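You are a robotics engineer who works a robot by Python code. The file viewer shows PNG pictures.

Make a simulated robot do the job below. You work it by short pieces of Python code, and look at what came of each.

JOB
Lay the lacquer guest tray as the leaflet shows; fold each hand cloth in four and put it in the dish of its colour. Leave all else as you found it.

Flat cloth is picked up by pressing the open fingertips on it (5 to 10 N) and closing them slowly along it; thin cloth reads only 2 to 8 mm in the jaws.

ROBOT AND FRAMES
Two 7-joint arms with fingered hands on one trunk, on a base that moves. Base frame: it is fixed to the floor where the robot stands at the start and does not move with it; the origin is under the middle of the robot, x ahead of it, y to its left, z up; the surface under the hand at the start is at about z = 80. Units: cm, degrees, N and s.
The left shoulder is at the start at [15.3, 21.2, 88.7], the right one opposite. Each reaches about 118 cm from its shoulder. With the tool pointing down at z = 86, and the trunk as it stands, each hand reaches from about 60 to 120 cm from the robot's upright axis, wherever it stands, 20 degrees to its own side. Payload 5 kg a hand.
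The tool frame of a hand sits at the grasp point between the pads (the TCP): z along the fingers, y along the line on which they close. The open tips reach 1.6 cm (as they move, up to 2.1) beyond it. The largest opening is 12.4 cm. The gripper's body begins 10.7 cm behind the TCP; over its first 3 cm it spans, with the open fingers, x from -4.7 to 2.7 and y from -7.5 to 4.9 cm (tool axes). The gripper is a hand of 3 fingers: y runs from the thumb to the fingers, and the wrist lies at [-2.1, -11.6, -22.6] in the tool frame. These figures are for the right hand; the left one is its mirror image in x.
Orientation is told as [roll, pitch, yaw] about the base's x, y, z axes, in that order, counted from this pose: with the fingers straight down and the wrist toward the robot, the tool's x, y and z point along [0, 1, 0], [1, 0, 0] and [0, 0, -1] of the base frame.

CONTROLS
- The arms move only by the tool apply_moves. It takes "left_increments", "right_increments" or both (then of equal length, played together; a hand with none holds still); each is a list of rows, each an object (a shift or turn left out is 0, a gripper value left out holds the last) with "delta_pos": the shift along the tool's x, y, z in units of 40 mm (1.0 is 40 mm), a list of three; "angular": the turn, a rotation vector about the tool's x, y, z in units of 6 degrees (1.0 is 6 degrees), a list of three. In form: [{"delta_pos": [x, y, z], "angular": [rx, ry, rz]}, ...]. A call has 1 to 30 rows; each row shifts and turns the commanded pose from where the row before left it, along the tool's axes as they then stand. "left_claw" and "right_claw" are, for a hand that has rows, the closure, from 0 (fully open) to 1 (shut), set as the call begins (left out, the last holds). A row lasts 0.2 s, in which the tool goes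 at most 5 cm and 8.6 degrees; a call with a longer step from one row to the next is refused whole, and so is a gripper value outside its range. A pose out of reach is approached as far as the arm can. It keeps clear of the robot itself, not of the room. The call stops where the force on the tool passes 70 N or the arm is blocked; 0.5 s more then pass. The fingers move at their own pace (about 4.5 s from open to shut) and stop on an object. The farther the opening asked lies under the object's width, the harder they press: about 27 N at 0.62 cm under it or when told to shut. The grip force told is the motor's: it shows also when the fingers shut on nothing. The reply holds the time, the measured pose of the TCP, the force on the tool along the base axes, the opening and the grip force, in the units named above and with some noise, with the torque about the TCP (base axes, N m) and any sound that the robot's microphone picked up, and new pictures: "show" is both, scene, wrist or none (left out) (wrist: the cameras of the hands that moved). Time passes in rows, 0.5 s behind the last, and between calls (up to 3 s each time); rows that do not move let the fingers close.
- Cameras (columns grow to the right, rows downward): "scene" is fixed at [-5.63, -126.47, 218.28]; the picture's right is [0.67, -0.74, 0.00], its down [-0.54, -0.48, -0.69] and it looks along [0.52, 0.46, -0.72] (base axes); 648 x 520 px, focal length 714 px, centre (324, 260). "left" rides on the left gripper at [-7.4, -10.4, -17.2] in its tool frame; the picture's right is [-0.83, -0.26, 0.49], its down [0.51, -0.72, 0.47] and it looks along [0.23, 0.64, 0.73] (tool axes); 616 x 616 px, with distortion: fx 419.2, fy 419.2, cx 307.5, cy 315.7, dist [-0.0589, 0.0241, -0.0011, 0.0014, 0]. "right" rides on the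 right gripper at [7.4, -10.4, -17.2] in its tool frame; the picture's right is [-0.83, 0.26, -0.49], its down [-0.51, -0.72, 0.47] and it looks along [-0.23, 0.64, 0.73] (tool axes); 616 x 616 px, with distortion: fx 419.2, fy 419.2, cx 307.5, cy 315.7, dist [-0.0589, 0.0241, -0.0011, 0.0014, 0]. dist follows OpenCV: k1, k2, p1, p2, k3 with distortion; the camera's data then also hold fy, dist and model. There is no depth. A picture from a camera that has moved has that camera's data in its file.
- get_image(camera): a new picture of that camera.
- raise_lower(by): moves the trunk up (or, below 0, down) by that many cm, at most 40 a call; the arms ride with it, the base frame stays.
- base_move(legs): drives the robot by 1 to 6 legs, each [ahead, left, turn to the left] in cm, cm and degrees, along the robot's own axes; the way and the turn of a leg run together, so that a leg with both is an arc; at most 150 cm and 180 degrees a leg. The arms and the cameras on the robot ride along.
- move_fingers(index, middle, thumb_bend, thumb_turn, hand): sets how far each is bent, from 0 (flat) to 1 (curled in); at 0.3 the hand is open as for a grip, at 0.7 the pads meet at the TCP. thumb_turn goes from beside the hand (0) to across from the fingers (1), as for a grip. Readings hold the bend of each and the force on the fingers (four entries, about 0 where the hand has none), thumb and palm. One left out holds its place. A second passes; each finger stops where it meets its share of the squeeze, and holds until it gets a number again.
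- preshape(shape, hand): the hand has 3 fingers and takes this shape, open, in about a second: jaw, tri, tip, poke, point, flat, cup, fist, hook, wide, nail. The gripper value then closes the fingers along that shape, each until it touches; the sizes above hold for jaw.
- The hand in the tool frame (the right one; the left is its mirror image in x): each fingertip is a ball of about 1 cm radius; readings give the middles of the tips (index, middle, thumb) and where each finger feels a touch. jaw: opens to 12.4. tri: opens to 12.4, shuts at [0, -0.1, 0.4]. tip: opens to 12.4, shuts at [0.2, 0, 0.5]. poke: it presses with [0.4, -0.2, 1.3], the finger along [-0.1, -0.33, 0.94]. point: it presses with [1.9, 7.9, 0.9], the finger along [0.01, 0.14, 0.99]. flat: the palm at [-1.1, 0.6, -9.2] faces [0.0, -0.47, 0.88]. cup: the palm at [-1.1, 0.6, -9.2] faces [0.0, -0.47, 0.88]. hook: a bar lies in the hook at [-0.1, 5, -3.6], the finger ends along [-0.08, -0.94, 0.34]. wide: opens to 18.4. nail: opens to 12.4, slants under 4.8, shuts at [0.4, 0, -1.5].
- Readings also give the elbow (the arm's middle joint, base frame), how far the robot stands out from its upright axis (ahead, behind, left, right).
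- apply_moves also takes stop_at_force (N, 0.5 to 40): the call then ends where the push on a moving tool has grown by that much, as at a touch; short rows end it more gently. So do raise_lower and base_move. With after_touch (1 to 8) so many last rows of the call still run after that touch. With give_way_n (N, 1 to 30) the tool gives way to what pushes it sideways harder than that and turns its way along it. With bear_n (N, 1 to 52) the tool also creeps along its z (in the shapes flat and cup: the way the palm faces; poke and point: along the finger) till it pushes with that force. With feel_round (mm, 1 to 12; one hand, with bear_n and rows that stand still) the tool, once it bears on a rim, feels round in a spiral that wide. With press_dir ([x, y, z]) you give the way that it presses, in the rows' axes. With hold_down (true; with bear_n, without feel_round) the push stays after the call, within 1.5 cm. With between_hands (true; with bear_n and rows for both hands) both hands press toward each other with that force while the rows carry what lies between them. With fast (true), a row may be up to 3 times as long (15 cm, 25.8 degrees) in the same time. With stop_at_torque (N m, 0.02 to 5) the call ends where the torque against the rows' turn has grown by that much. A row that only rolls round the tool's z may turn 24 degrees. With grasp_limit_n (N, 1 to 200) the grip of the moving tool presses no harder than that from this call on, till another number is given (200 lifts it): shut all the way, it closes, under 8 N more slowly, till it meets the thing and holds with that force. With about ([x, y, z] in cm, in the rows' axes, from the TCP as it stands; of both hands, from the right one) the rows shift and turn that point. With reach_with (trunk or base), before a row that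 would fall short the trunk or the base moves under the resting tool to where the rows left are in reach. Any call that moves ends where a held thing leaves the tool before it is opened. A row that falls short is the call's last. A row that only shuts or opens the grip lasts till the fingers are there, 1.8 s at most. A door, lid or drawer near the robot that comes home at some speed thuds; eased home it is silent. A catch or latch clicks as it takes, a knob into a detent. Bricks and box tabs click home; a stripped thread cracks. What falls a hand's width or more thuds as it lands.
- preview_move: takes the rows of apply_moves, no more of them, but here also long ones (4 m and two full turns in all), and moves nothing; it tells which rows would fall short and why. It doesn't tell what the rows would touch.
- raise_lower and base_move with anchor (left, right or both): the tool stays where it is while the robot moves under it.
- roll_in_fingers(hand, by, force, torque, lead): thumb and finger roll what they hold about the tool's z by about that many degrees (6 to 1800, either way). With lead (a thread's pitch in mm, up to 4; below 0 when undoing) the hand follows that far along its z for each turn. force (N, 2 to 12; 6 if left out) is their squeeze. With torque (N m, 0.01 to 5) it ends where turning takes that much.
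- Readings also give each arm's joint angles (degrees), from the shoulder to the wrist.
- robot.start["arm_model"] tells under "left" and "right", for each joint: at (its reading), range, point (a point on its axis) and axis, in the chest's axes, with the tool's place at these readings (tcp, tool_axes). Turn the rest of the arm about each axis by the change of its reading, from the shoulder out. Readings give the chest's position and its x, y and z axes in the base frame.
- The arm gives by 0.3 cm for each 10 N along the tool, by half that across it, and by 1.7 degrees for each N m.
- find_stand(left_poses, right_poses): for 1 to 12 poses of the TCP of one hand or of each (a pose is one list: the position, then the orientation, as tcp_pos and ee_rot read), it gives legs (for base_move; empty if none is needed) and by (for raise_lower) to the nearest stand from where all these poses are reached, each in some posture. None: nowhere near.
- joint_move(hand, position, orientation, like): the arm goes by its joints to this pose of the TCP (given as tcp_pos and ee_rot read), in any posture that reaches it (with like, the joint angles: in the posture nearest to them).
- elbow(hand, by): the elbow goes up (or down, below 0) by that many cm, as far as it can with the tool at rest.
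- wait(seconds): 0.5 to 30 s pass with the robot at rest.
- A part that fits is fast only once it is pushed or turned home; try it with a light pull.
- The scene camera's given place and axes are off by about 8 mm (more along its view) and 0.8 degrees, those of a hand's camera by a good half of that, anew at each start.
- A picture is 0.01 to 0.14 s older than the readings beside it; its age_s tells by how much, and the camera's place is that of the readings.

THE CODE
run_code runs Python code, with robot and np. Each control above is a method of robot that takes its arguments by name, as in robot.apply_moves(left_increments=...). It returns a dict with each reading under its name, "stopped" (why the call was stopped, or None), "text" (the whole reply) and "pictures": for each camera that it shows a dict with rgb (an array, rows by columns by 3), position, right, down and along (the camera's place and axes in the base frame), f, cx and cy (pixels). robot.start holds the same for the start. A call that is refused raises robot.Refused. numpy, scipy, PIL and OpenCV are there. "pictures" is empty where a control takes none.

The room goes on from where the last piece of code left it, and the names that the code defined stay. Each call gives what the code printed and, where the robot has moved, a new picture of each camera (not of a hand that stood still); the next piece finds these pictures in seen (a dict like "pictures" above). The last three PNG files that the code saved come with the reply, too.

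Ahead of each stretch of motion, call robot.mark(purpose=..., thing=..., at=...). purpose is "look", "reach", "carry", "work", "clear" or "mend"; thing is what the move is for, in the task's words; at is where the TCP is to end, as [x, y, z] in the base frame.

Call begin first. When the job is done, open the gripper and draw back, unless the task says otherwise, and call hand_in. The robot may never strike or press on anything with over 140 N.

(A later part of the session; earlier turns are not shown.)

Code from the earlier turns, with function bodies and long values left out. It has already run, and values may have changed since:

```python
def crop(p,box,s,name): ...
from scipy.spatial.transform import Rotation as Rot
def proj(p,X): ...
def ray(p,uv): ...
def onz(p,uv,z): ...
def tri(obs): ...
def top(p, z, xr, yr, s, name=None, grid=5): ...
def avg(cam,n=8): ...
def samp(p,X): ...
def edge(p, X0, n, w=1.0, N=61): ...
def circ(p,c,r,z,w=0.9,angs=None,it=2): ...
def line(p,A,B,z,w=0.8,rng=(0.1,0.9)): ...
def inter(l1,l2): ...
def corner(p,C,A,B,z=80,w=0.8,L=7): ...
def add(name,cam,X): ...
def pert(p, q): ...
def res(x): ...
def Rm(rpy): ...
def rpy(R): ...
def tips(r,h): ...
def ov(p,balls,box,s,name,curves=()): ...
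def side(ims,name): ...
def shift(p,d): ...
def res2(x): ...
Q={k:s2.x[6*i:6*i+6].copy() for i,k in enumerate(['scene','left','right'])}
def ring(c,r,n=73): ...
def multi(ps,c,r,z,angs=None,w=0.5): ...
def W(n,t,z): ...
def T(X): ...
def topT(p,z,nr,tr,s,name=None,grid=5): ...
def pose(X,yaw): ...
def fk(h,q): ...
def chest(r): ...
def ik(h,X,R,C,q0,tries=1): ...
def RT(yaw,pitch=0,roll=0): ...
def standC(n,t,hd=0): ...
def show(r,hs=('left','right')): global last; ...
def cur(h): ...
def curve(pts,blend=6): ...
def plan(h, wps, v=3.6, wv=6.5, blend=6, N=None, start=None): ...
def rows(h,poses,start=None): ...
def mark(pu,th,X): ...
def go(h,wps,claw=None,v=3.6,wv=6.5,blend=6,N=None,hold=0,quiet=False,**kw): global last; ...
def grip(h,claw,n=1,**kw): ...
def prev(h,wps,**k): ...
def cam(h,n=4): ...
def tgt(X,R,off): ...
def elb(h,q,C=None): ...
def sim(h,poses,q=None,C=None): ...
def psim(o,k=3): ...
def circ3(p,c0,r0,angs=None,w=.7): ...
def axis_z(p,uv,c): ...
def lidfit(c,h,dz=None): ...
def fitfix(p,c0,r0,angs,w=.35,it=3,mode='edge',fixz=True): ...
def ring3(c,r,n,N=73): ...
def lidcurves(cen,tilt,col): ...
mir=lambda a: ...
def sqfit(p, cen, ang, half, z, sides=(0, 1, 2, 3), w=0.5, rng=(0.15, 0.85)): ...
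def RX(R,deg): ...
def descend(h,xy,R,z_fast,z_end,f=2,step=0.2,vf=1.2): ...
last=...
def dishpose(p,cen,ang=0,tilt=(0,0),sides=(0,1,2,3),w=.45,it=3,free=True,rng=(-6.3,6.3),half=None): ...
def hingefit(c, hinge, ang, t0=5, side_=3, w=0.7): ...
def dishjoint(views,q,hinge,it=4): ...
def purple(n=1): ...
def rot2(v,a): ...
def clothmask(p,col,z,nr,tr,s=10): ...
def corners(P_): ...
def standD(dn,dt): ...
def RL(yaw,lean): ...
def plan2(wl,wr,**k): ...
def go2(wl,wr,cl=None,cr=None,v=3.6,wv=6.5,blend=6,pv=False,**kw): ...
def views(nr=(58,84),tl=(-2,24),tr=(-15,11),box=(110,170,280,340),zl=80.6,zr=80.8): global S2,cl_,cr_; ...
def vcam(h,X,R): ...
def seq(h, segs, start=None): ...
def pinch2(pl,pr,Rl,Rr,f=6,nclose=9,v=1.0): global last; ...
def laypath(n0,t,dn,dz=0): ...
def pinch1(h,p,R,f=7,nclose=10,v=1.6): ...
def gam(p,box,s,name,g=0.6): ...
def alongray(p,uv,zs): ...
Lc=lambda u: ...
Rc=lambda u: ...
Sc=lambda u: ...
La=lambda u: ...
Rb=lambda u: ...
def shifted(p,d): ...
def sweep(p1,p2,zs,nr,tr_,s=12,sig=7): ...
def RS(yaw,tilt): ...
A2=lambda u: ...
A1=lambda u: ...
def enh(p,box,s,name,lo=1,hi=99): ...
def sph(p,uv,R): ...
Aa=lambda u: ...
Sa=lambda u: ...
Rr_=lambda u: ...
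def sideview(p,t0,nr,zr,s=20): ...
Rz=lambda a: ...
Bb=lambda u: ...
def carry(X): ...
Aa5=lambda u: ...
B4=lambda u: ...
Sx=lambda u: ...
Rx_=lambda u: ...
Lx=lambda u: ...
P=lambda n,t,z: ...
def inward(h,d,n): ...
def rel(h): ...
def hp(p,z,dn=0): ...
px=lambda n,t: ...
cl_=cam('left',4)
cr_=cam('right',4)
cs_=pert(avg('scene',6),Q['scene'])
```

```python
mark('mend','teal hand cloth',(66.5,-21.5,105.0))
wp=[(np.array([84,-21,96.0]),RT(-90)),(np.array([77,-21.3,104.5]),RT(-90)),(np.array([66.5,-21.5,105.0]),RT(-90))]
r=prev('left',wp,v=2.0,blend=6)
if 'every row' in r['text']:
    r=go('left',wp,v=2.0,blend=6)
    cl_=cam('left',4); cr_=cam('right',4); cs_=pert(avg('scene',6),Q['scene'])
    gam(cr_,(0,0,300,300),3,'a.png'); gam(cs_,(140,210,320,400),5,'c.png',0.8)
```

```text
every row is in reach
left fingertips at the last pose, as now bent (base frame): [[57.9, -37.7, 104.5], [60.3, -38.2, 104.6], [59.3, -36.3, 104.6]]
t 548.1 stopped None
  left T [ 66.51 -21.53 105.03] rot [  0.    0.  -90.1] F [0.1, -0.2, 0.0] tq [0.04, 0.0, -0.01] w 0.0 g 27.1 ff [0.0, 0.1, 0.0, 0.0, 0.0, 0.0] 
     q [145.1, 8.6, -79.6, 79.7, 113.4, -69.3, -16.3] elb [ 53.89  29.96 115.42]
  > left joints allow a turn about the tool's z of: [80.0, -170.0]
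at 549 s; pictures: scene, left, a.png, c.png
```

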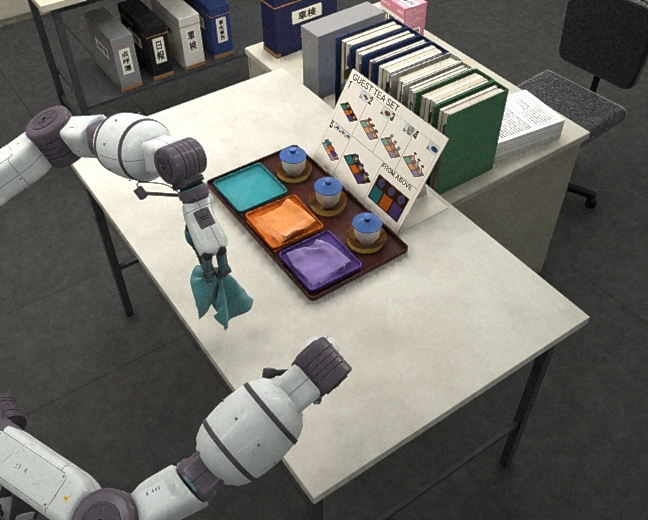

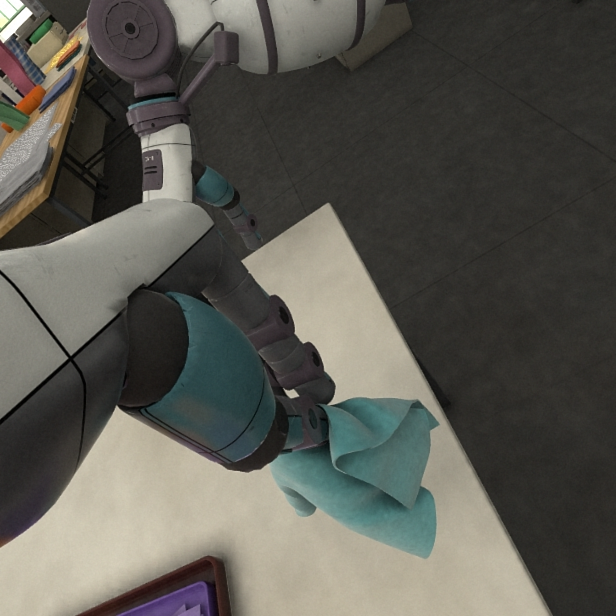

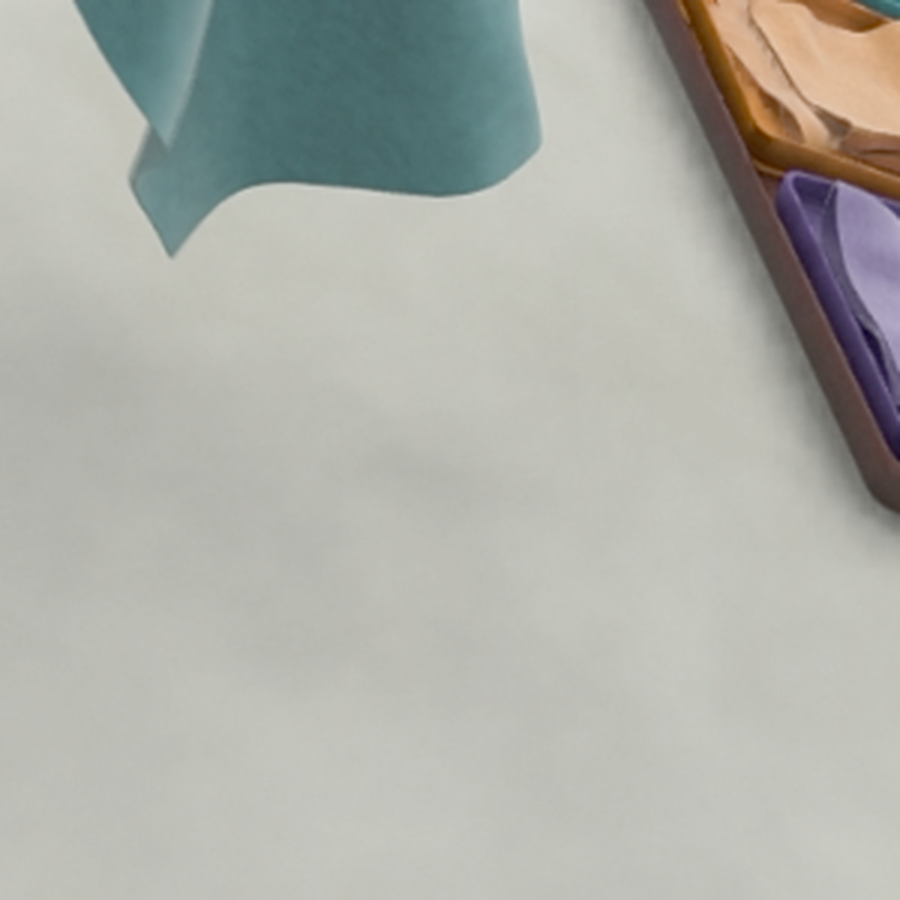

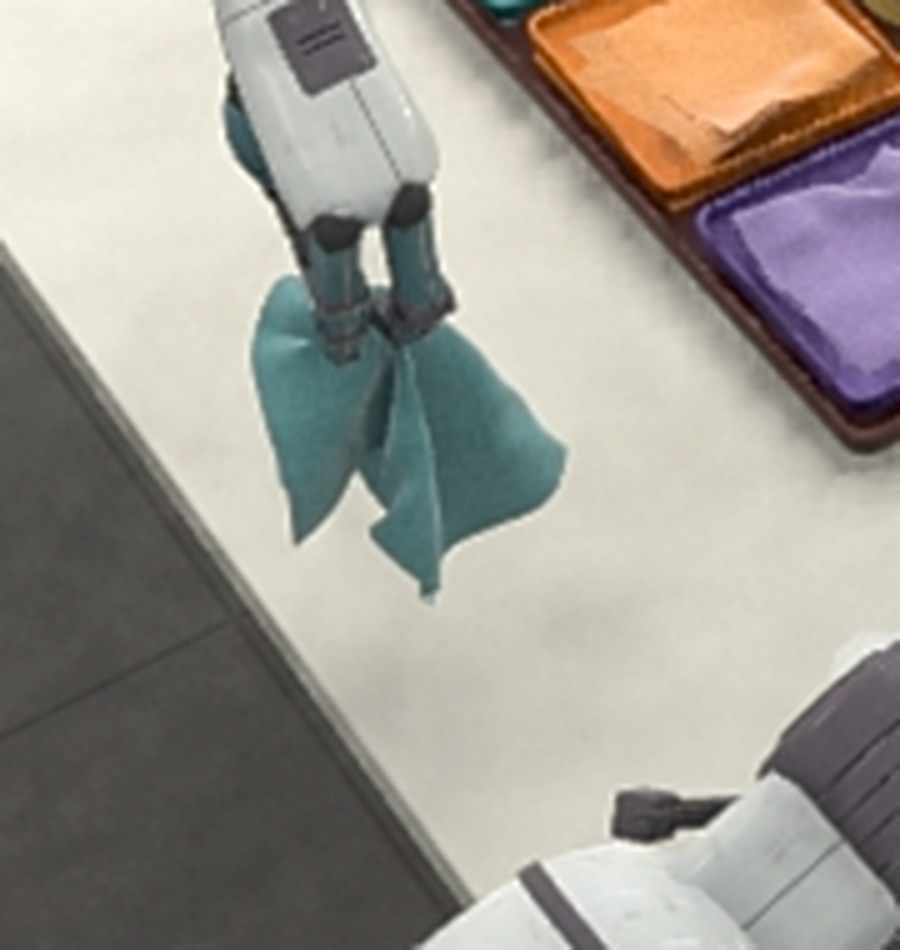

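```python
for nm,obs in [('low corner',[(cs_,(140+430/5,210+601/5)),(cr_,(171/3,257/3))]),('hem mid',[(cs_,(140+565/5,210+455/5)),(cr_,(541/3,140/3))]),('side kink',[(cs_,(140+371/5,210+530/5)),(cr_,(130/3,182/3))])]:
    X,e=tri(obs); print(nm,T(X),np.round(e,2))
alongray(cs_,(140+297/5,210+543/5),[83,86,89,92,95])
for uv in [(437,425),(430,557),(414,506)]: alongray(cl_,uv,[83,86,89,92,95])
gam(cl_,(250,370,470,590),4,'a.png',0.55)
```

```text
low corner [ 67.33 -22.85  84.77] [0.1 0.1]
hem mid [ 75.43 -22.72  90.04] [0.01 0.01]
side kink [ 67.76 -14.83  81.32] [0.52 0.52]
    [ 64.4 -14.6  83. ]    [ 63.6 -17.   86. ]    [ 62.7 -19.4  89. ]    [ 61.9 -21.8  92. ]    [ 61.  -24.2  95. ]
    [ 63.1 -25.4  83. ]    [ 62.8 -24.3  86. ]    [ 62.5 -23.2  89. ]    [ 62.2 -22.   92. ]    [ 61.9 -20.9  95. ]
    [ 68.7 -15.7  83. ]    [ 67.9 -15.3  86. ]    [ 67.2 -14.9  89. ]    [ 66.5 -14.5  92. ]    [ 65.8 -14.2  95. ]
    [ 68.2 -19.8  83. ]    [ 67.5 -19.1  86. ]    [ 66.8 -18.4  89. ]    [ 66.1 -17.7  92. ]    [ 65.5 -17.   95. ]
at 549 s; pictures: a.png
```

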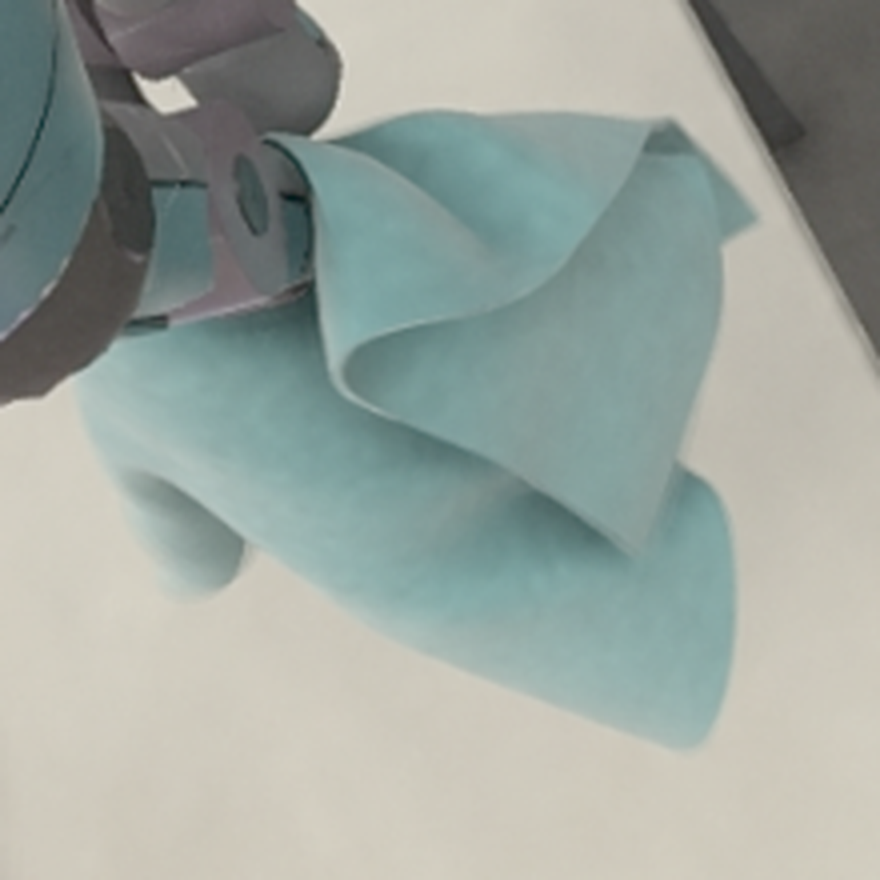

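```python
def RY(yaw,tilt): return RT(yaw)@Rot.from_euler('y',tilt,degrees=True).as_matrix()
print([ (j['range']) for j in robot.start['arm_model']['left']['joints']] if 'joints' in robot.start['arm_model']['left'] else robot.start['arm_model']['left'].keys())
Z=np.array([0,0,1.])
for yl in (-135,-150,-165):
    yr=yl+180; d=np.array([np.sin(np.radians(yr)),-np.cos(np.radians(yr)),0]); y=np.array([np.cos(np.radians(yr)),np.sin(np.radians(yr)),0])
    PL=np.array([68,-21.5,104.0]); G=PL+6.5*d-13.5*Z
    PL2=np.array([67.5,-22,95.]); PL3=PL2+9.5*y; PL3[2]=83.2
    print('yaw',yl)
    psim(sim('left',plan('left',[(PL,RT(yl)),(PL2,RT(yl)),(PL3,RT(yl))],blend=0.1)),5)
    print(' right')
    psim(sim('right',plan('right',[(G+8*d+5*Z,RY(yr,50)),(G,RY(yr,50)),(PL2+16.5*d,RT(yr)),(PL3+16.5*d,RT(yr))],blend=0.1)),5)
```

```text
dict_keys(['at', 'range', 'point', 'axis', 'slides', 'tcp', 'tool_axes'])
yaw -135
   [ 66.58 -21.53 104.98] [145.   8. -79.  79. 114. -70. -19.] 0.0 [ 53.97  29.65 115.04]
   [ 67.57 -21.51 104.3 ] [140.   1. -74.  64. 123. -88. -52.] 0.0 [ 54.76  23.32 111.94]
   [ 68.14 -21.36  93.88] [133.  -1. -76.  63. 122. -91. -67.] 0.0 [ 55.57  22.12 105.83]
   [ 74.22 -15.28  83.2 ] [127.   3. -79.  59. 118. -90. -77.] 0.01 [ 55.87  25.26 100.23]
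   [ 74.22 -15.28  83.2 ] [127.   3. -79.  59. 118. -90. -77.] 0.01 [ 55.87  25.26 100.23]
 right
   [ 74.18 -51.15  92.12] [119.  71. -59.  76. 108. -84. -41.] 0.02 [ 26.73 -60.09 100.33]
   [ 76.71 -39.09  94.22] [121.  57. -59.  63. 121. -95. -24.] 0.0 [ 36.18 -54.67  99.36]
   [ 73.85 -27.35  91.61] [112.  57. -58.  73. 133. -87.  -9.] 0.0 [ 35.92 -54.34  95.07]
   [ 76.24 -30.29  92.99] [119.  59. -60.  81. 114. -83. -15.] 0.0 [ 34.74 -55.63  98.68]
   [ 81.39 -31.44  91.09] [121.  59. -63.  86.  96. -74. -20.] 0.0 [ 35.25 -55.33  99.36]
   [ 85.88 -26.95  83.2 ] [117.  53. -65.  82.  92. -68. -20.] 0.01 [ 38.81 -52.27  96.4 ]
yaw -150
   [ 66.56 -21.53 104.99] [145.   8. -79.  79. 114. -70. -19.] 0.0 [ 53.97  29.65 115.04]
   [ 67.32 -21.52 104.47] [140.   0. -73.  64. 123. -88. -53.] 0.0 [ 54.74  23.23 112.  ]
   [ 67.84 -21.66 101.04] [ 138.   -8.  -73.   50.  125. -105.  -80.] 0.0 [ 54.15  16.49 110.25]
   [ 73.94 -18.28  85.76] [ 129.   -6.  -78.   46.  119. -102.  -92.] 0.01 [ 55.16  17.85 102.44]
   [ 75.73 -17.25  83.2 ] [ 128.   -7.  -79.   43.  118. -102.  -95.] 0.02 [ 55.05  17.31 101.43]
 right
   [ 74.05 -51.27  92.11] [119.  71. -59.  76. 108. -83. -41.] 0.01 [ 26.4  -60.23 100.33]
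   [ 74.77 -40.97  94.14] [118.  65. -58.  72. 122. -86. -18.] 0.0 [ 30.73 -58.1   99.06]
   [ 72.52 -29.32  92.08] [109.  67. -58.  84. 133. -73.  -0.] 0.0 [ 29.02 -58.69  96.2 ]
   [ 73.65 -32.02  92.9 ] [117.  68. -61.  91. 111. -73.  -1.] 0.0 [ 28.59 -59.2   99.32]
   [ 78.37 -34.78  91.25] [121.  66. -64.  94.  90. -71.  -3.] 0.0 [ 30.38 -58.35 100.18]
   [ 83.98 -31.54  83.2 ] [117.  59. -67.  88.  85. -65.  -3.] 0.01 [ 34.7  -55.52  97.34]
yaw -165
   [ 66.55 -21.53 105.  ] [145.   8. -79.  79. 114. -70. -19.] 0.0 [ 53.97  29.66 115.06]
   [ 67.14 -21.52 104.6 ] [141.   1. -74.  64. 123. -87. -51.] 0.0 [ 54.74  23.58 112.1 ]
   [ 67.76 -21.51 104.17] [ 141.  -10.  -72.   46.  126. -109.  -83.] 0.0 [ 53.39  14.94 112.22]
   [ 68.48 -21.74  93.74] [ 140.  -10.  -89.   46.  135. -106. -100.] 0.0 [ 53.5   14.09 110.66]
   [ 76.68 -19.54  83.2 ] [ 132.  -21.  -91.   17.  125. -113. -120.] 0.13 [ 51.24   5.81 104.1 ]
   [ 76.68 -19.54  83.2 ] [ 132.  -21.  -91.   17.  125. -113. -120.] 0.13 [ 51.24   5.81 104.1 ]
 right
   [ 73.92 -51.4   92.1 ] [119.  71. -59.  77. 108. -83. -41.] 0.01 [ 26.06 -60.37 100.33]
   [ 72.77 -42.95  93.91] [115.  72. -58.  80. 120. -77. -14.] 0.0 [ 25.4  -60.6   99.49]
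   [ 71.11 -33.12  93.96] [109.  76. -59.  93. 131. -61.  10.] 0.0 [ 21.89 -61.77  98.65]
   [ 70.53 -31.92  92.33] [115.  76. -62. 101. 109. -62.  17.] 0.0 [ 22.22 -61.74  99.93]
   [ 72.54 -37.73  94.  ] [123.  74. -64. 105.  83. -74.  16.] 0.0 [ 24.44 -61.03 101.53]
   [ 80.95 -35.48  83.2 ] [116.  66. -68.  96.  77. -64.  15.] 0.01 [ 30.41 -58.19  98.05]
   [ 80.95 -35.48  83.2 ] [116.  66. -68.  96.  77. -64.  15.] 0.01 [ 30.41 -58.19  98.05]
at 549 s; pictures: none, as the robot has not moved
```

```python
mark('mend','teal hand cloth',(74.6,-28.5,90.5))
d=np.array([1,-1,0])/2**.5; yv=np.array([1,1,0])/2**.5
wl=[(np.array([70,-23,104.0]),RT(-135))]
wr=[(np.array([79,-43,96.0]),RY(46,30)),(np.array([79.5,-33.4,96.3]),RY(45,50))]
r=go2(wl,wr,cr=0.42,v=2.2,wv=4.0,pv=True)
if r:
    cl_=cam('left',4); cr_=cam('right',4); cs_=pert(avg('scene',6),Q['scene'])
    gam(cr_,(0,0,616,616),1.6,'a.png'); gam(cl_,(0,0,616,616),1.6,'b.png'); gam(cs_,(160,210,340,400),5,'c.png',0.8)
```

```text
every row is in reach
t 552.9 stopped None
  left T [ 69.96 -22.92 104.02] rot [   0.     0.5 -135.1] F [0.3, -0.1, 0.2] tq [0.02, 0.0, 0.0] w 0.0 g 27.4 ff [0.0, 0.0, 0.0, 0.0, 0.0, 0.1] 
     q [145.1, -6.7, -81.5, 47.9, 133.1, -95.4, -71.8] elb [ 53.29  17.19 114.71]
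  right T [ 79.42 -33.35  96.42] rot [50.1  0.  45. ] F [-0.1, 0.3, -0.2] tq [0.0, 0.0, 0.0] w 7.22 g 0.0 ff [0.0, 0.0, 0.0, 0.0, 0.1, 0.0] 
     q [120.8, 48.5, -57.3, 51.2, 129.2, -100.3, -14.1] elb [ 41.84 -49.87  98.32]
  > left joints allow a turn about the tool's z of: [20.0, -210.0]
  > right joints allow a turn about the tool's z of: [130.0, -30.0]
at 554 s; pictures: scene, right, left, a.png, b.png, c.png
```

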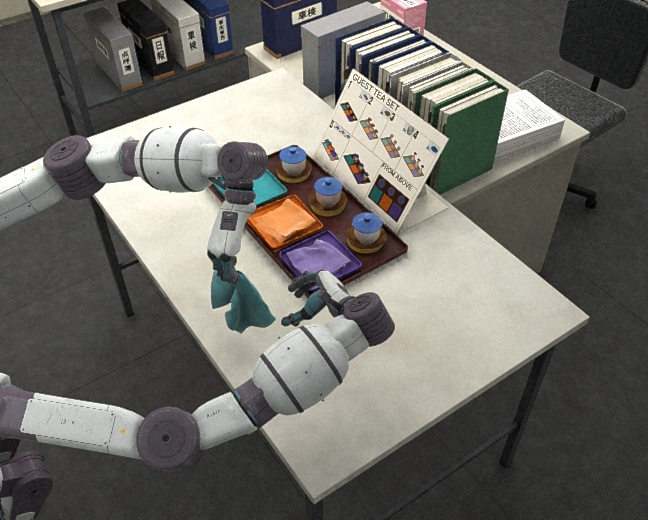

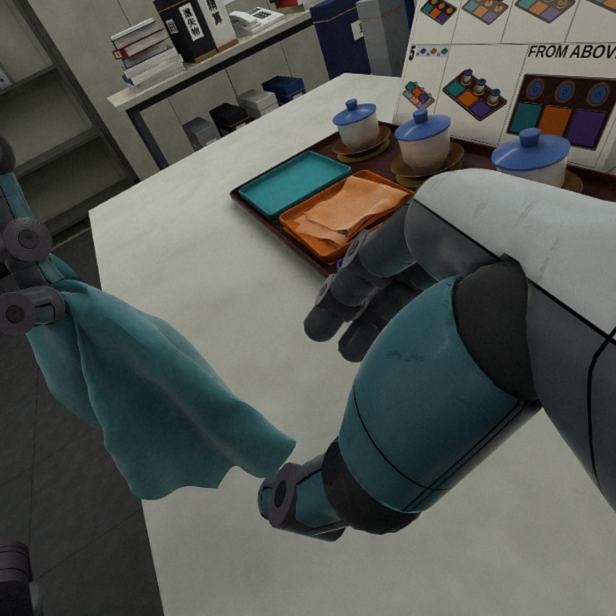

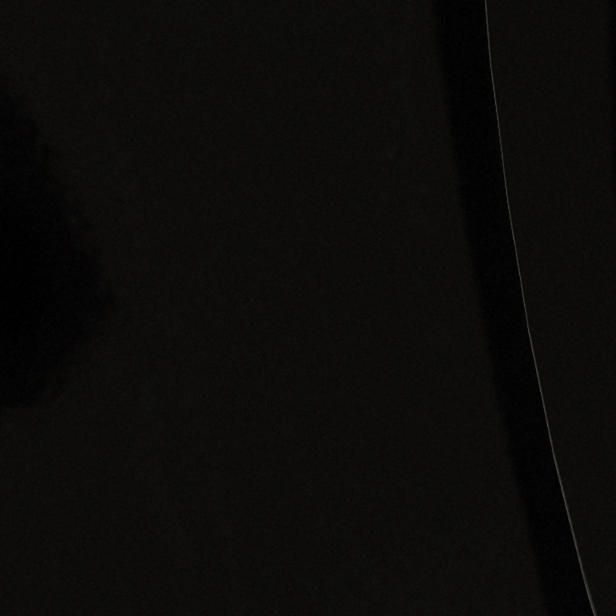

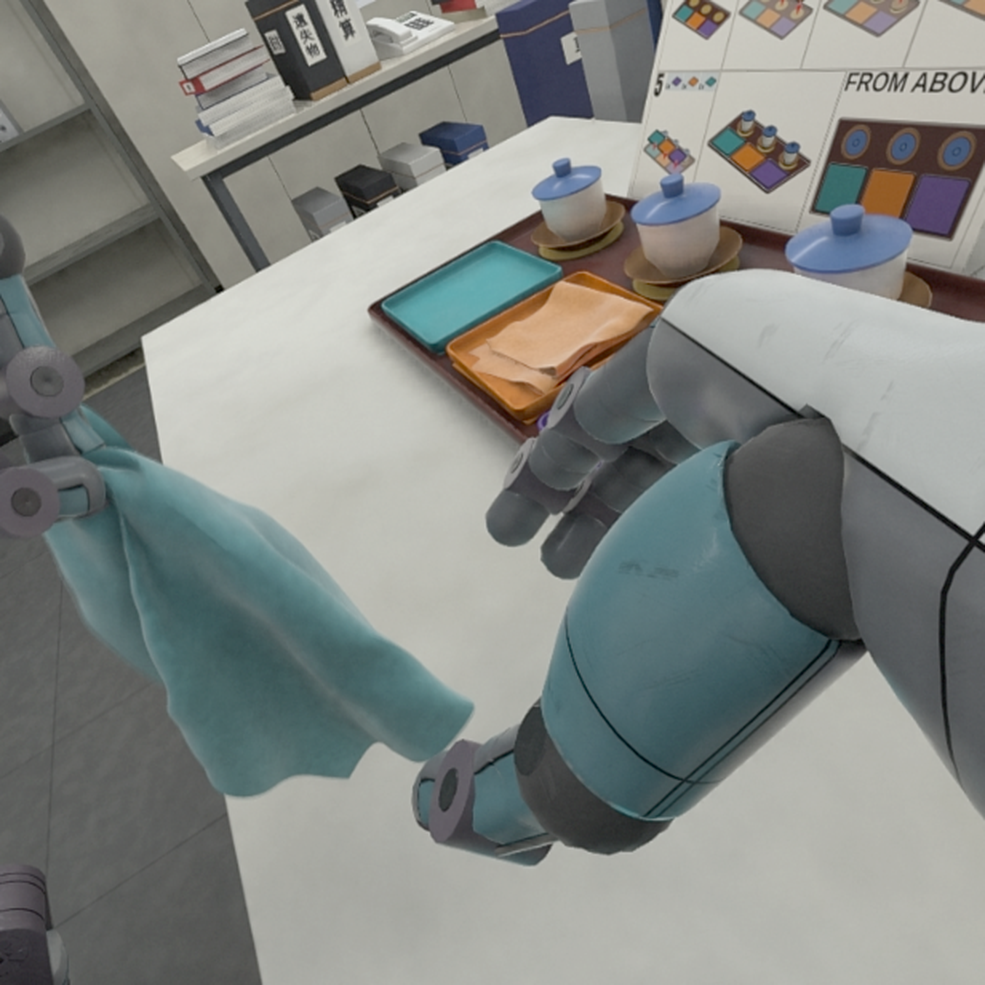

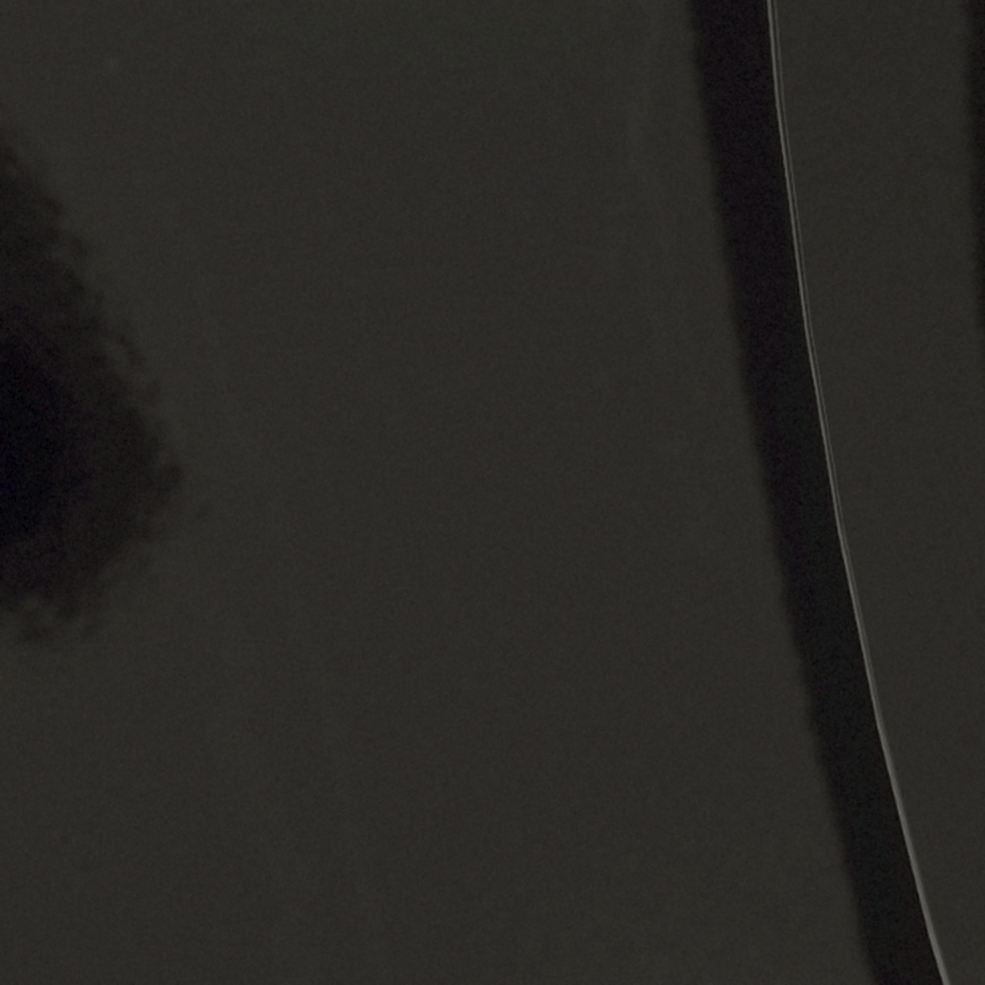

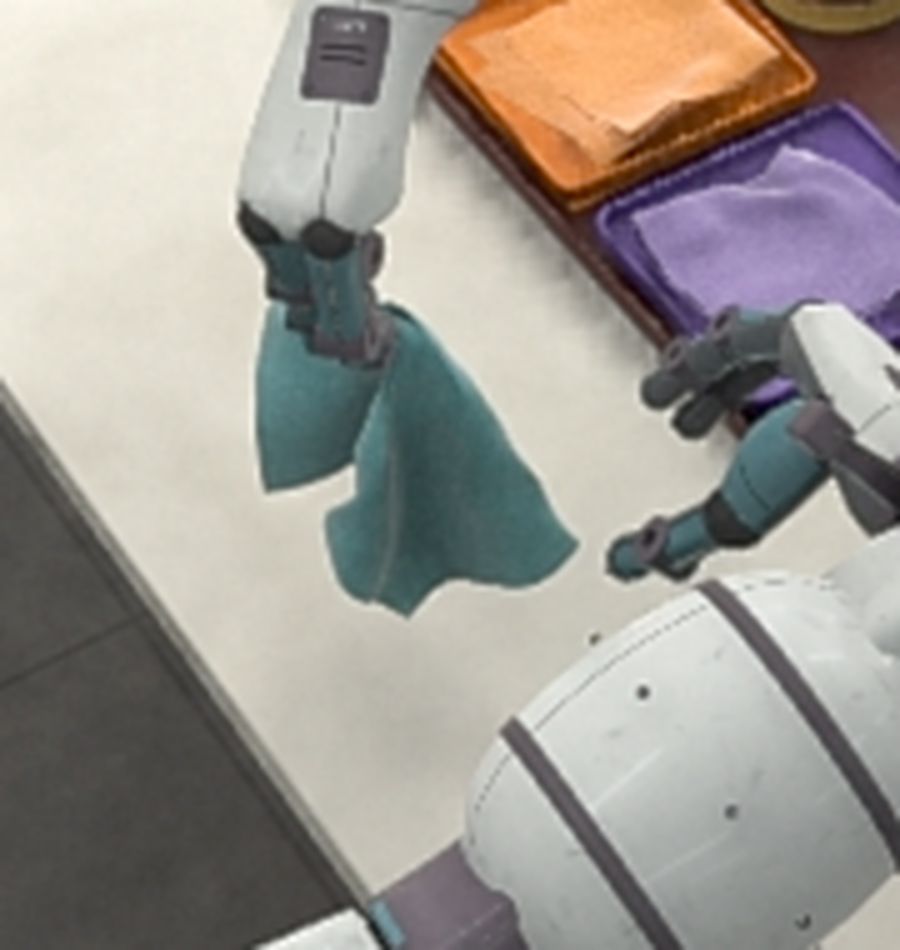

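```python
gam(cr_,(20,250,340,530),3,'a.png',0.55)
pts={}
for nm,obs in [('tip',[(cs_,(160+577/5,210+543/5)),(cr_,(473/1.6,706/1.6))]),
               ('near side of tip',[(cs_,(160+530/5,210+587/5)),(cr_,(420/1.6,762/1.6))]),
               ('notch',[(cs_,(160+452/5,210+578/5)),(cr_,(378/1.6,743/1.6))]),
               ('corner',[(cs_,(160+408/5,210+617/5)),(cr_,(349/1.6,778/1.6))]),
               ('side flute',[(cs_,(160+362/5,210+600/5)),(cr_,(240/1.6,797/1.6))])]:
    X,e=tri(obs); X=T(X); pts[nm]=X; v=X-cur('left')[0]; print(nm,X,np.round(e,2),'radial %.1f lateral %.1f dz %.1f len %.1f'%(v@d,v@yv,v[2],np.linalg.norm(v)))
# check of the two cameras against each other on the right thumb tip
for X in tips(last,'right'): print(T(X),proj(cs_,X),proj(cr_,X))
for X in tips(last,'left'): print(T(X),proj(cs_,X),proj(cr_,X))
```

```text
tip [ 77.43 -29.35  88.92] [0.17 0.17] radial 9.8 lateral 0.7 dz -15.1 len 18.0
near side of tip [ 74.44 -29.86  88.38] [0.25 0.25] radial 8.1 lateral -1.7 dz -15.6 len 17.7
notch [ 72.62 -25.57  85.75] [0.07 0.07] radial 3.8 lateral 0.0 dz -18.3 len 18.7
corner [ 70.28 -25.07  84.01] [0.13 0.13] radial 1.7 lateral -1.3 dz -20.0 len 20.1
side flute [ 67.3  -26.92  89.43] [0.16 0.16] radial 0.9 lateral -4.7 dz -14.6 len 15.4
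[ 81.93 -29.56  96.67] [[290.39 288.34]] [[319.34 328.43]]
[ 83.1  -30.57  94.92] [[297.29 293.9 ]] [[354.63 347.53]]
[ 75.98 -36.53  96.1 ] [[285.   320.84]] [[283.59 500.04]]
[ 68.97 -22.71 103.42] [[223.23 274.18]] [[ 17.95 307.48]]
[ 70.92 -24.08 103.61] [[233.89 273.58]] [[ 47.68 297.09]]
[ 70.92 -22.09 103.6 ] [[229.43 268.26]] [[ 48.71 280.9 ]]
at 554 s; pictures: a.png
```

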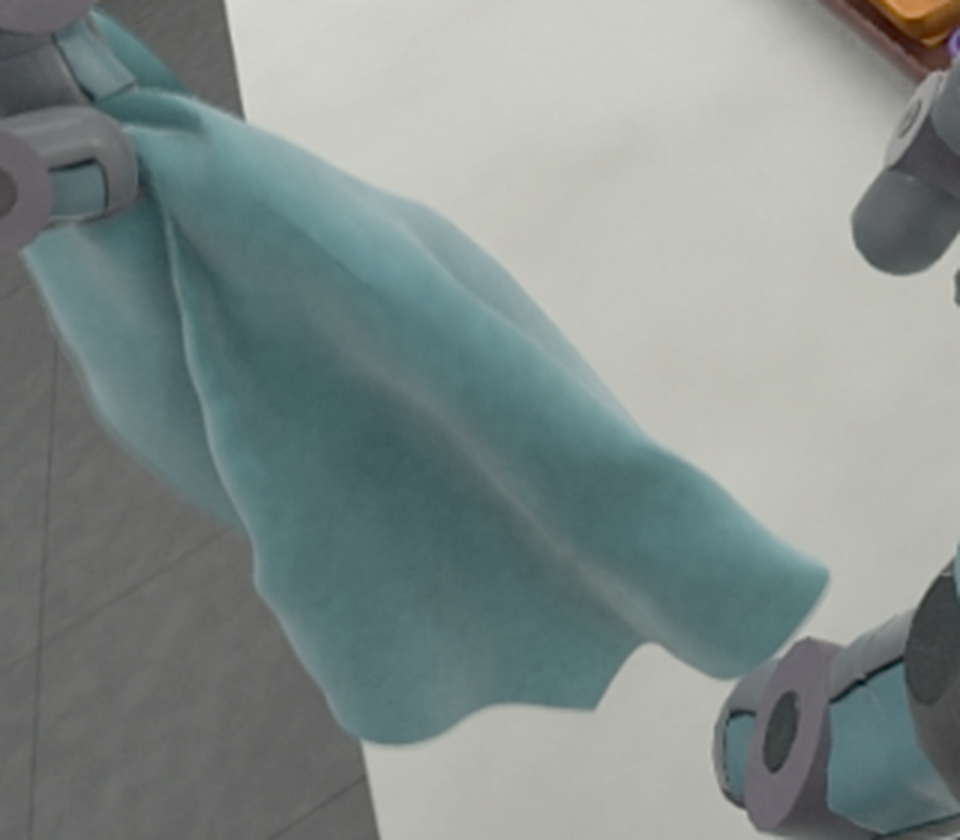

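```python
G=np.array([75.25,-28.3,91.0])
mark('mend','teal hand cloth',G)
wp=[(G,RY(55,54))]
r=prev('right',wp,v=1.4)
if 'every row' in r['text']:
    r=go('right',wp,claw=0.55,v=1.4)
    cr_=cam('right',4); cs_=pert(avg('scene',6),Q['scene'])
    gam(cr_,(60,230,420,560),2.8,'a.png',0.55); gam(cs_,(190,240,330,380),6,'c.png',0.8)
```

```text
every row is in reach
right fingertips at the last pose, as now bent (base frame): [[68.6, -42.9, 91.3], [69.6, -43.9, 89.3], [61.9, -49.2, 90.7]]
t 556.5 stopped None
  right T [ 75.28 -28.34  90.93] rot [53.7  0.1 54.8] F [0.2, 0.0, 0.1] tq [-0.03, 0.02, 0.05] w 5.62 g 0.1 ff [0.0, 0.0, 0.1, 0.0, 0.1, 0.0] 
     q [113.8, 48.8, -57.1, 59.8, 133.3, -101.0, -15.7] elb [ 40.92 -50.    94.39]
  > right joints allow a turn about the tool's z of: [130.0, -30.0]
at 557 s; pictures: scene, right, a.png, c.png
```

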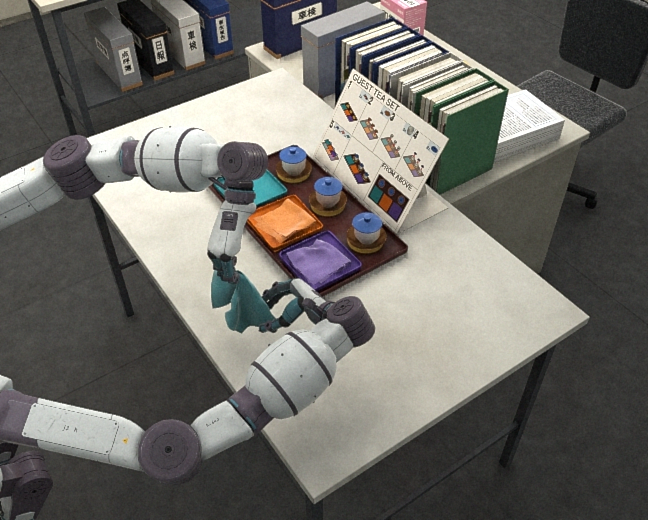

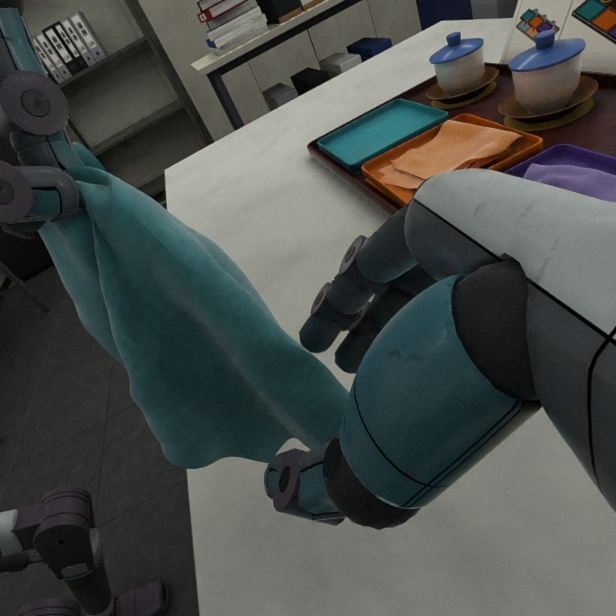

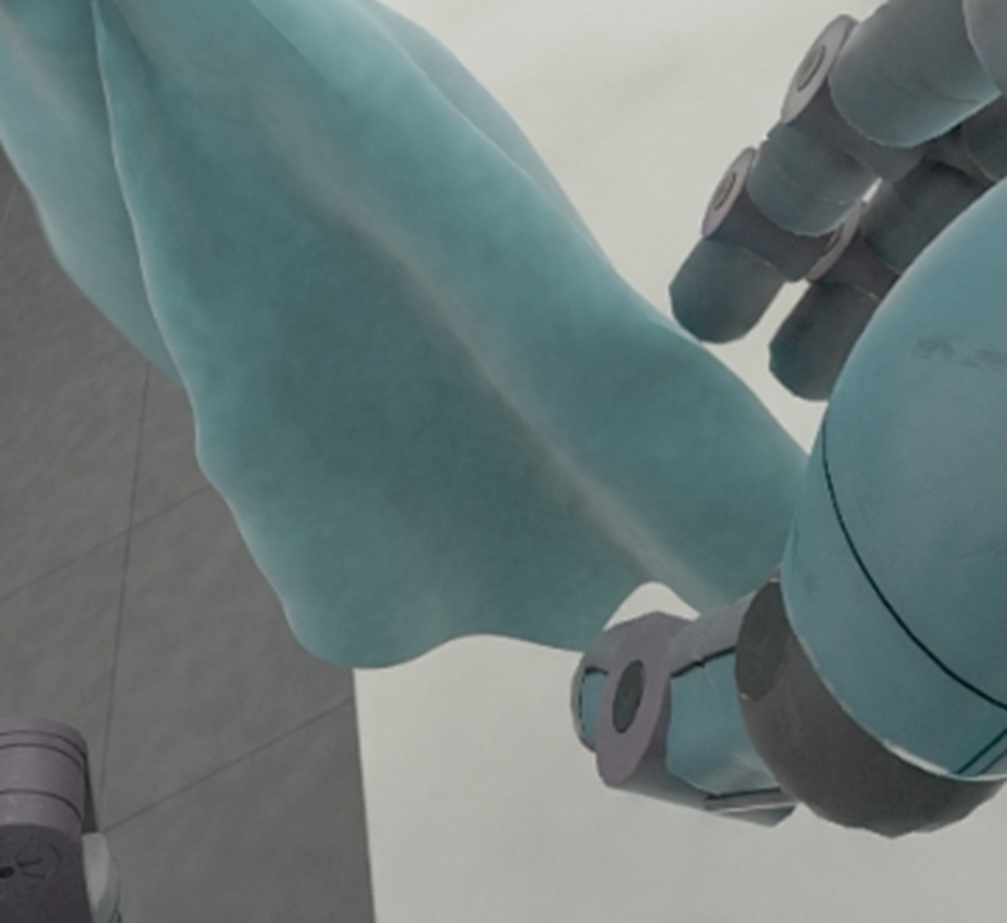

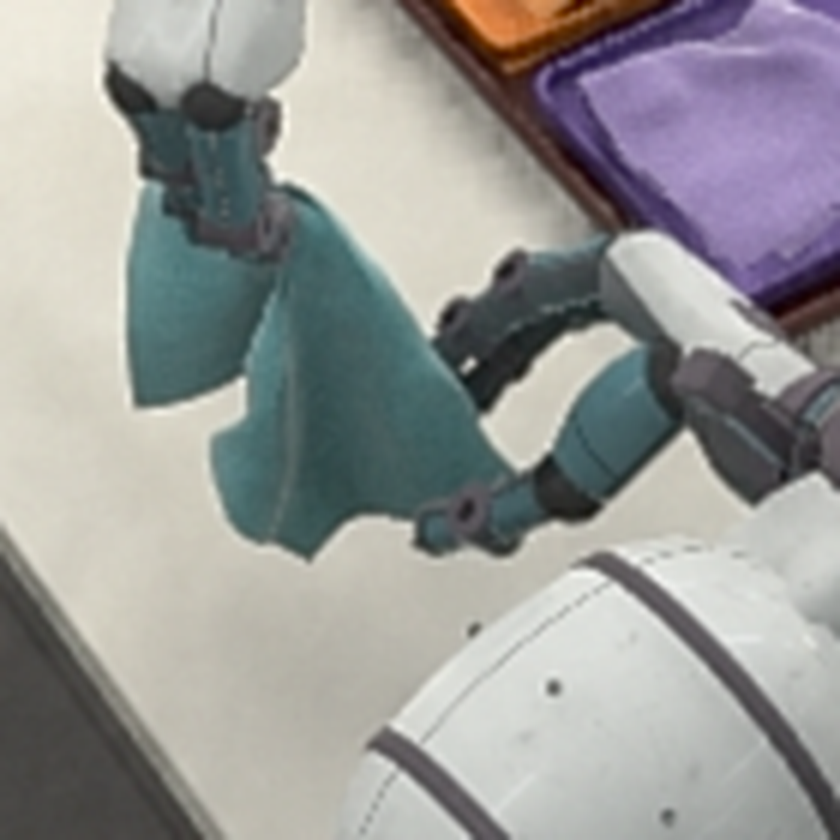

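```python
r=grip('right',1.0,9)
cr_=cam('right',4); cs_=pert(avg('scene',6),Q['scene'])
gam(cr_,(60,230,420,560),2.8,'a.png',0.55); gam(cs_,(190,240,330,380),6,'c.png',0.8)
```

```text
t 565.0 stopped None
  right T [ 75.28 -28.35  90.94] rot [53.7  0.1 54.8] F [0.2, 0.1, 0.3] tq [0.0, 0.03, 0.06] w 0.0 g 26.9 ff [0.0, 0.0, 0.1, 0.0, 0.0, 0.0] 
     q [113.8, 48.8, -57.1, 59.8, 133.3, -101.0, -15.7] elb [ 40.92 -50.    94.39]
  > right joints allow a turn about the tool's z of: [130.0, -30.0]
at 566 s; pictures: scene, right, a.png, c.png
```

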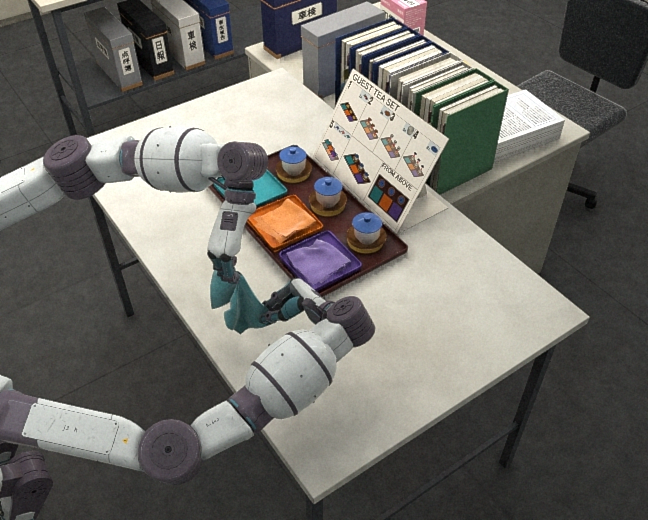

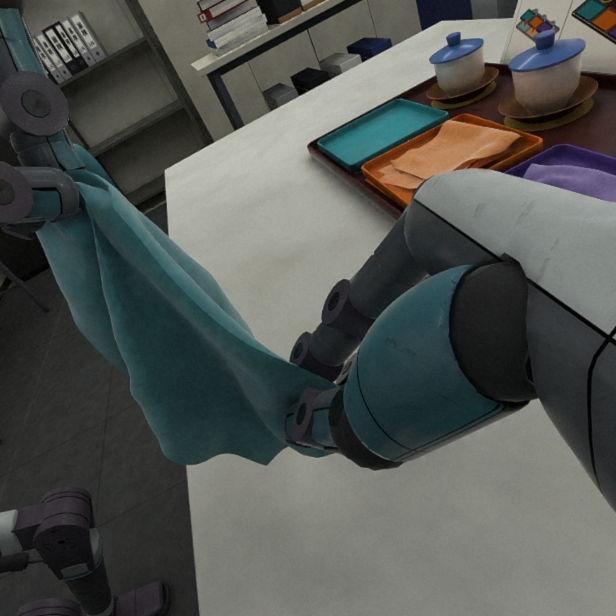

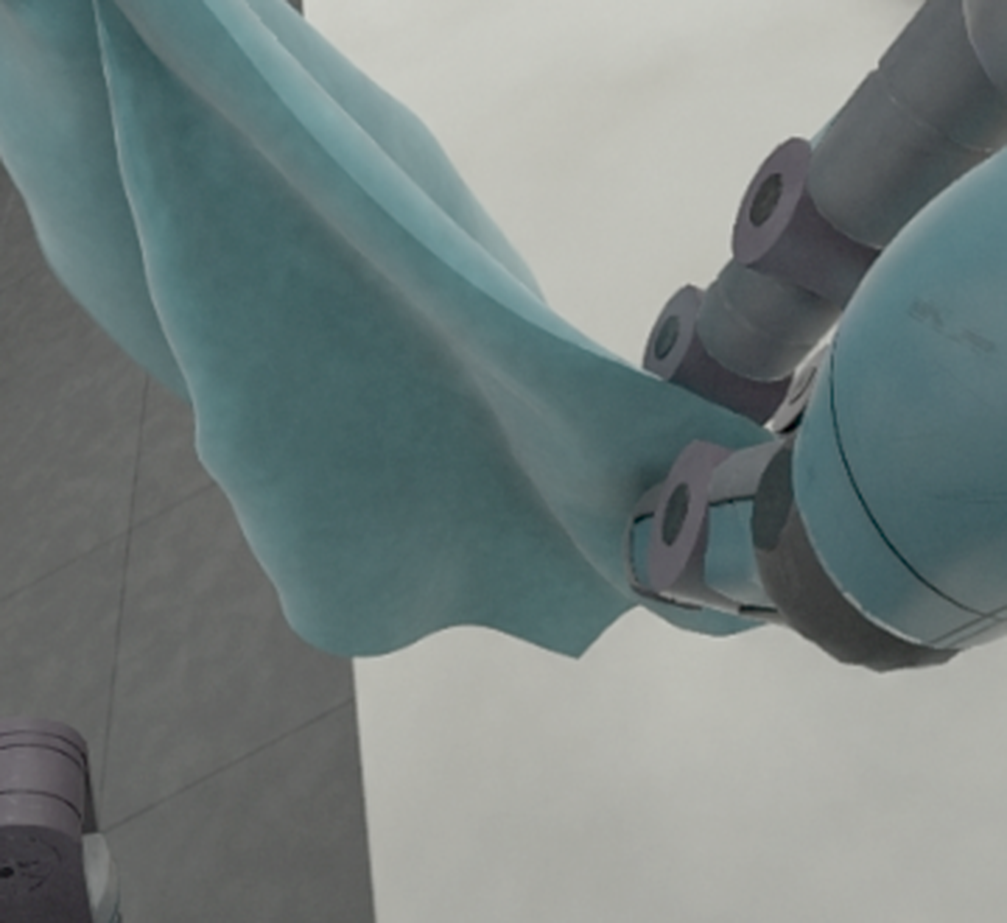

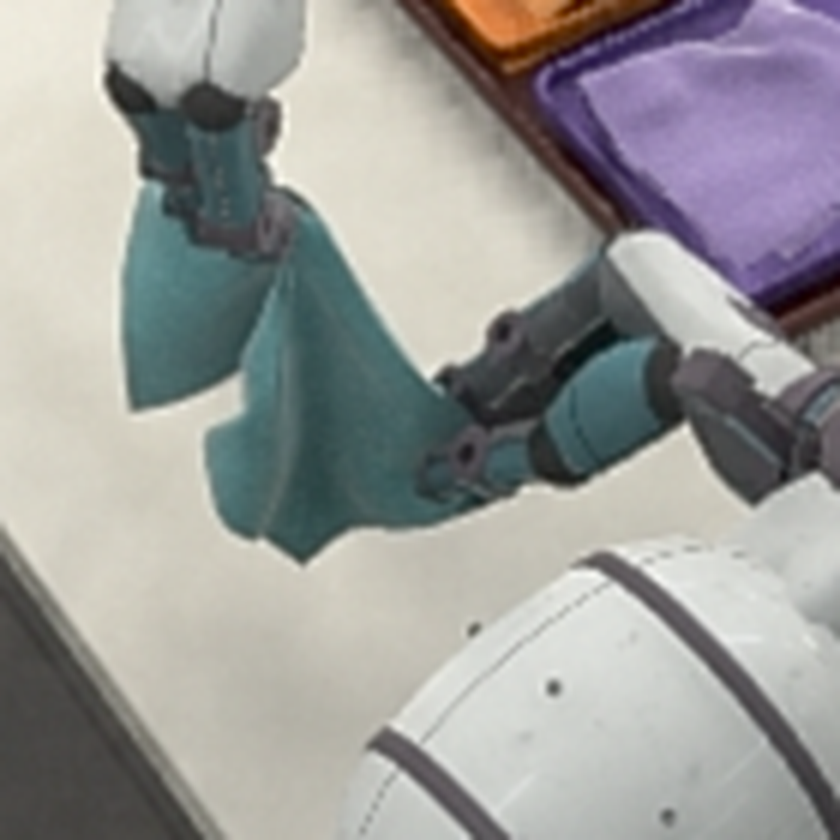

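```python
YR=55; d2=np.array([np.sin(np.radians(YR)),-np.cos(np.radians(YR)),0]); y2=np.array([np.cos(np.radians(YR)),np.sin(np.radians(YR)),0])
PL0,RL0=cur('left'); PR0,RR0=cur('right')
PL1=np.array([70.6,-32.0,96.5])
def dirv(yaw): return np.array([np.sin(np.radians(yaw)),-np.cos(np.radians(yaw)),0])
v0=PR0-PL0; L0=np.linalg.norm(v0); a0=np.degrees(np.arcsin(-v0[2]/L0)); h0=np.degrees(np.arctan2(v0[0],-v0[1])); print(L0,a0,h0)
N=18; w=np.minimum(1,np.minimum(np.arange(N)+.8,np.arange(N)[::-1]+.6)/3); f=np.cumsum(w)/w.sum()
pl=[];pr=[]
for s in f:
    P_=PL0+(PL1-PL0)*np.array([s,s,s**1.8]); a_=np.radians(a0*(1-s)); hh=h0+(YR-h0)*s; L_=L0+(15.6-L0)*s
    pl.append((P_,RT(-135+10*s))); pr.append((P_+L_*(np.cos(a_)*dirv(hh)-np.sin(a_)*Z),RY(55,54*(1-s)+3*s)))
print(np.round([p[0][2] for p in pr],1))
def Rlean(R,ax,ang): return Rot.from_rotvec(np.radians(ang)*W(*ax)).as_matrix()@R
PL2=PL1+8.5*y2; PL2[2]=83.2
o=sim('left',pl+[(PL2,Rlean(RT(-125),d2,14)),(PL2+7*y2+3*Z,Rlean(RT(-125),d2,14))]); psim(o,4); print(np.round(o[-2][1]))
o=sim('right',pr+[(PL2+15.6*d2,Rlean(RT(55),d2,14)),(PL2+15.6*d2+7*y2+3*Z,Rlean(RT(55),d2,14))]); psim(o,4); print(np.round(o[-2][1]))
print(T(Rlean(RT(55),d2,14)[:,2]),y2)
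a_,b_=rows('left',pl),rows('right',pr)
print(robot.preview_move(left_increments=a_,right_increments=b_)['text'])
```

```text
15.041439425799656 60.10477676257233 44.79689151138629
[91.1 91.3 91.7 92.2 92.6 93.  93.4 93.8 94.2 94.6 94.9 95.3 95.6 95.9 96.1 96.4 96.5 96.5]
   [ 70.01 -23.19 103.97] [145.  -7. -81.  48. 133. -95. -72.] 0.0 [ 53.26  17.03 114.62]
   [ 70.15 -25.24 103.38] [145.  -9. -82.  45. 133. -93. -70.] 0.01 [ 52.94  15.35 114.44]
   [ 70.3  -27.57 101.78] [144. -11. -83.  44. 132. -91. -69.] 0.0 [ 52.69  13.67 113.74]
   [ 70.46 -29.9   99.35] [143. -13. -84.  42. 131. -88. -68.] 0.01 [ 52.53  12.14 112.58]
   [ 70.59 -31.88  96.67] [141. -14. -85.  42. 130. -85. -66.] 0.0 [ 52.41  10.88 111.26]
   [ 79.49 -19.3   86.2 ] [138.  -7. -94.  45. 122. -86. -74.] 0.0 [ 54.51  16.67 108.41]
[137. -11. -95.  47. 121. -81. -69.]
   [ 75.48 -28.66  91.06] [ 114.   49.  -57.   59.  133. -101.  -16.] 0.01 [ 41.14 -49.92  94.6 ]
   [ 78.   -32.49  92.59] [ 119.   48.  -58.   55.  125. -102.  -24.] 0.0 [ 41.91 -49.66  97.54]
   [ 80.5  -36.14  94.2 ] [ 124.   49.  -59.   54.  117. -100.  -32.] 0.0 [ 41.85 -49.93 100.13]
   [ 82.38 -39.02  95.59] [126.  51. -60.  57. 110. -96. -39.] 0.0 [ 40.63 -51.14 101.6 ]
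   [ 83.34 -40.86  96.46] [127.  54. -60.  63. 104. -90. -42.] 0.01 [ 38.69 -52.85 101.95]
   [ 92.27 -28.25  86.2 ] [115.  48. -58.  66. 106. -67. -45.] 0.01 [ 41.81 -49.32  94.9 ]
[110.  54. -56.  70. 110. -66. -49.]
[ 0.14  0.2  -0.97] [0.57 0.82 0.  ]
every row is in reach
left fingertips at the last pose, as now bent (base frame): [[59.3, -48.3, 95.9], [61.1, -50.0, 96.1], [61.2, -47.9, 96.1]]
right fingertips at the last pose, as now bent (base frame): [[70.1, -59.6, 96.0], [71.7, -61.8, 95.8], [69.5, -61.4, 95.9]]
at 569 s; pictures: scene
```

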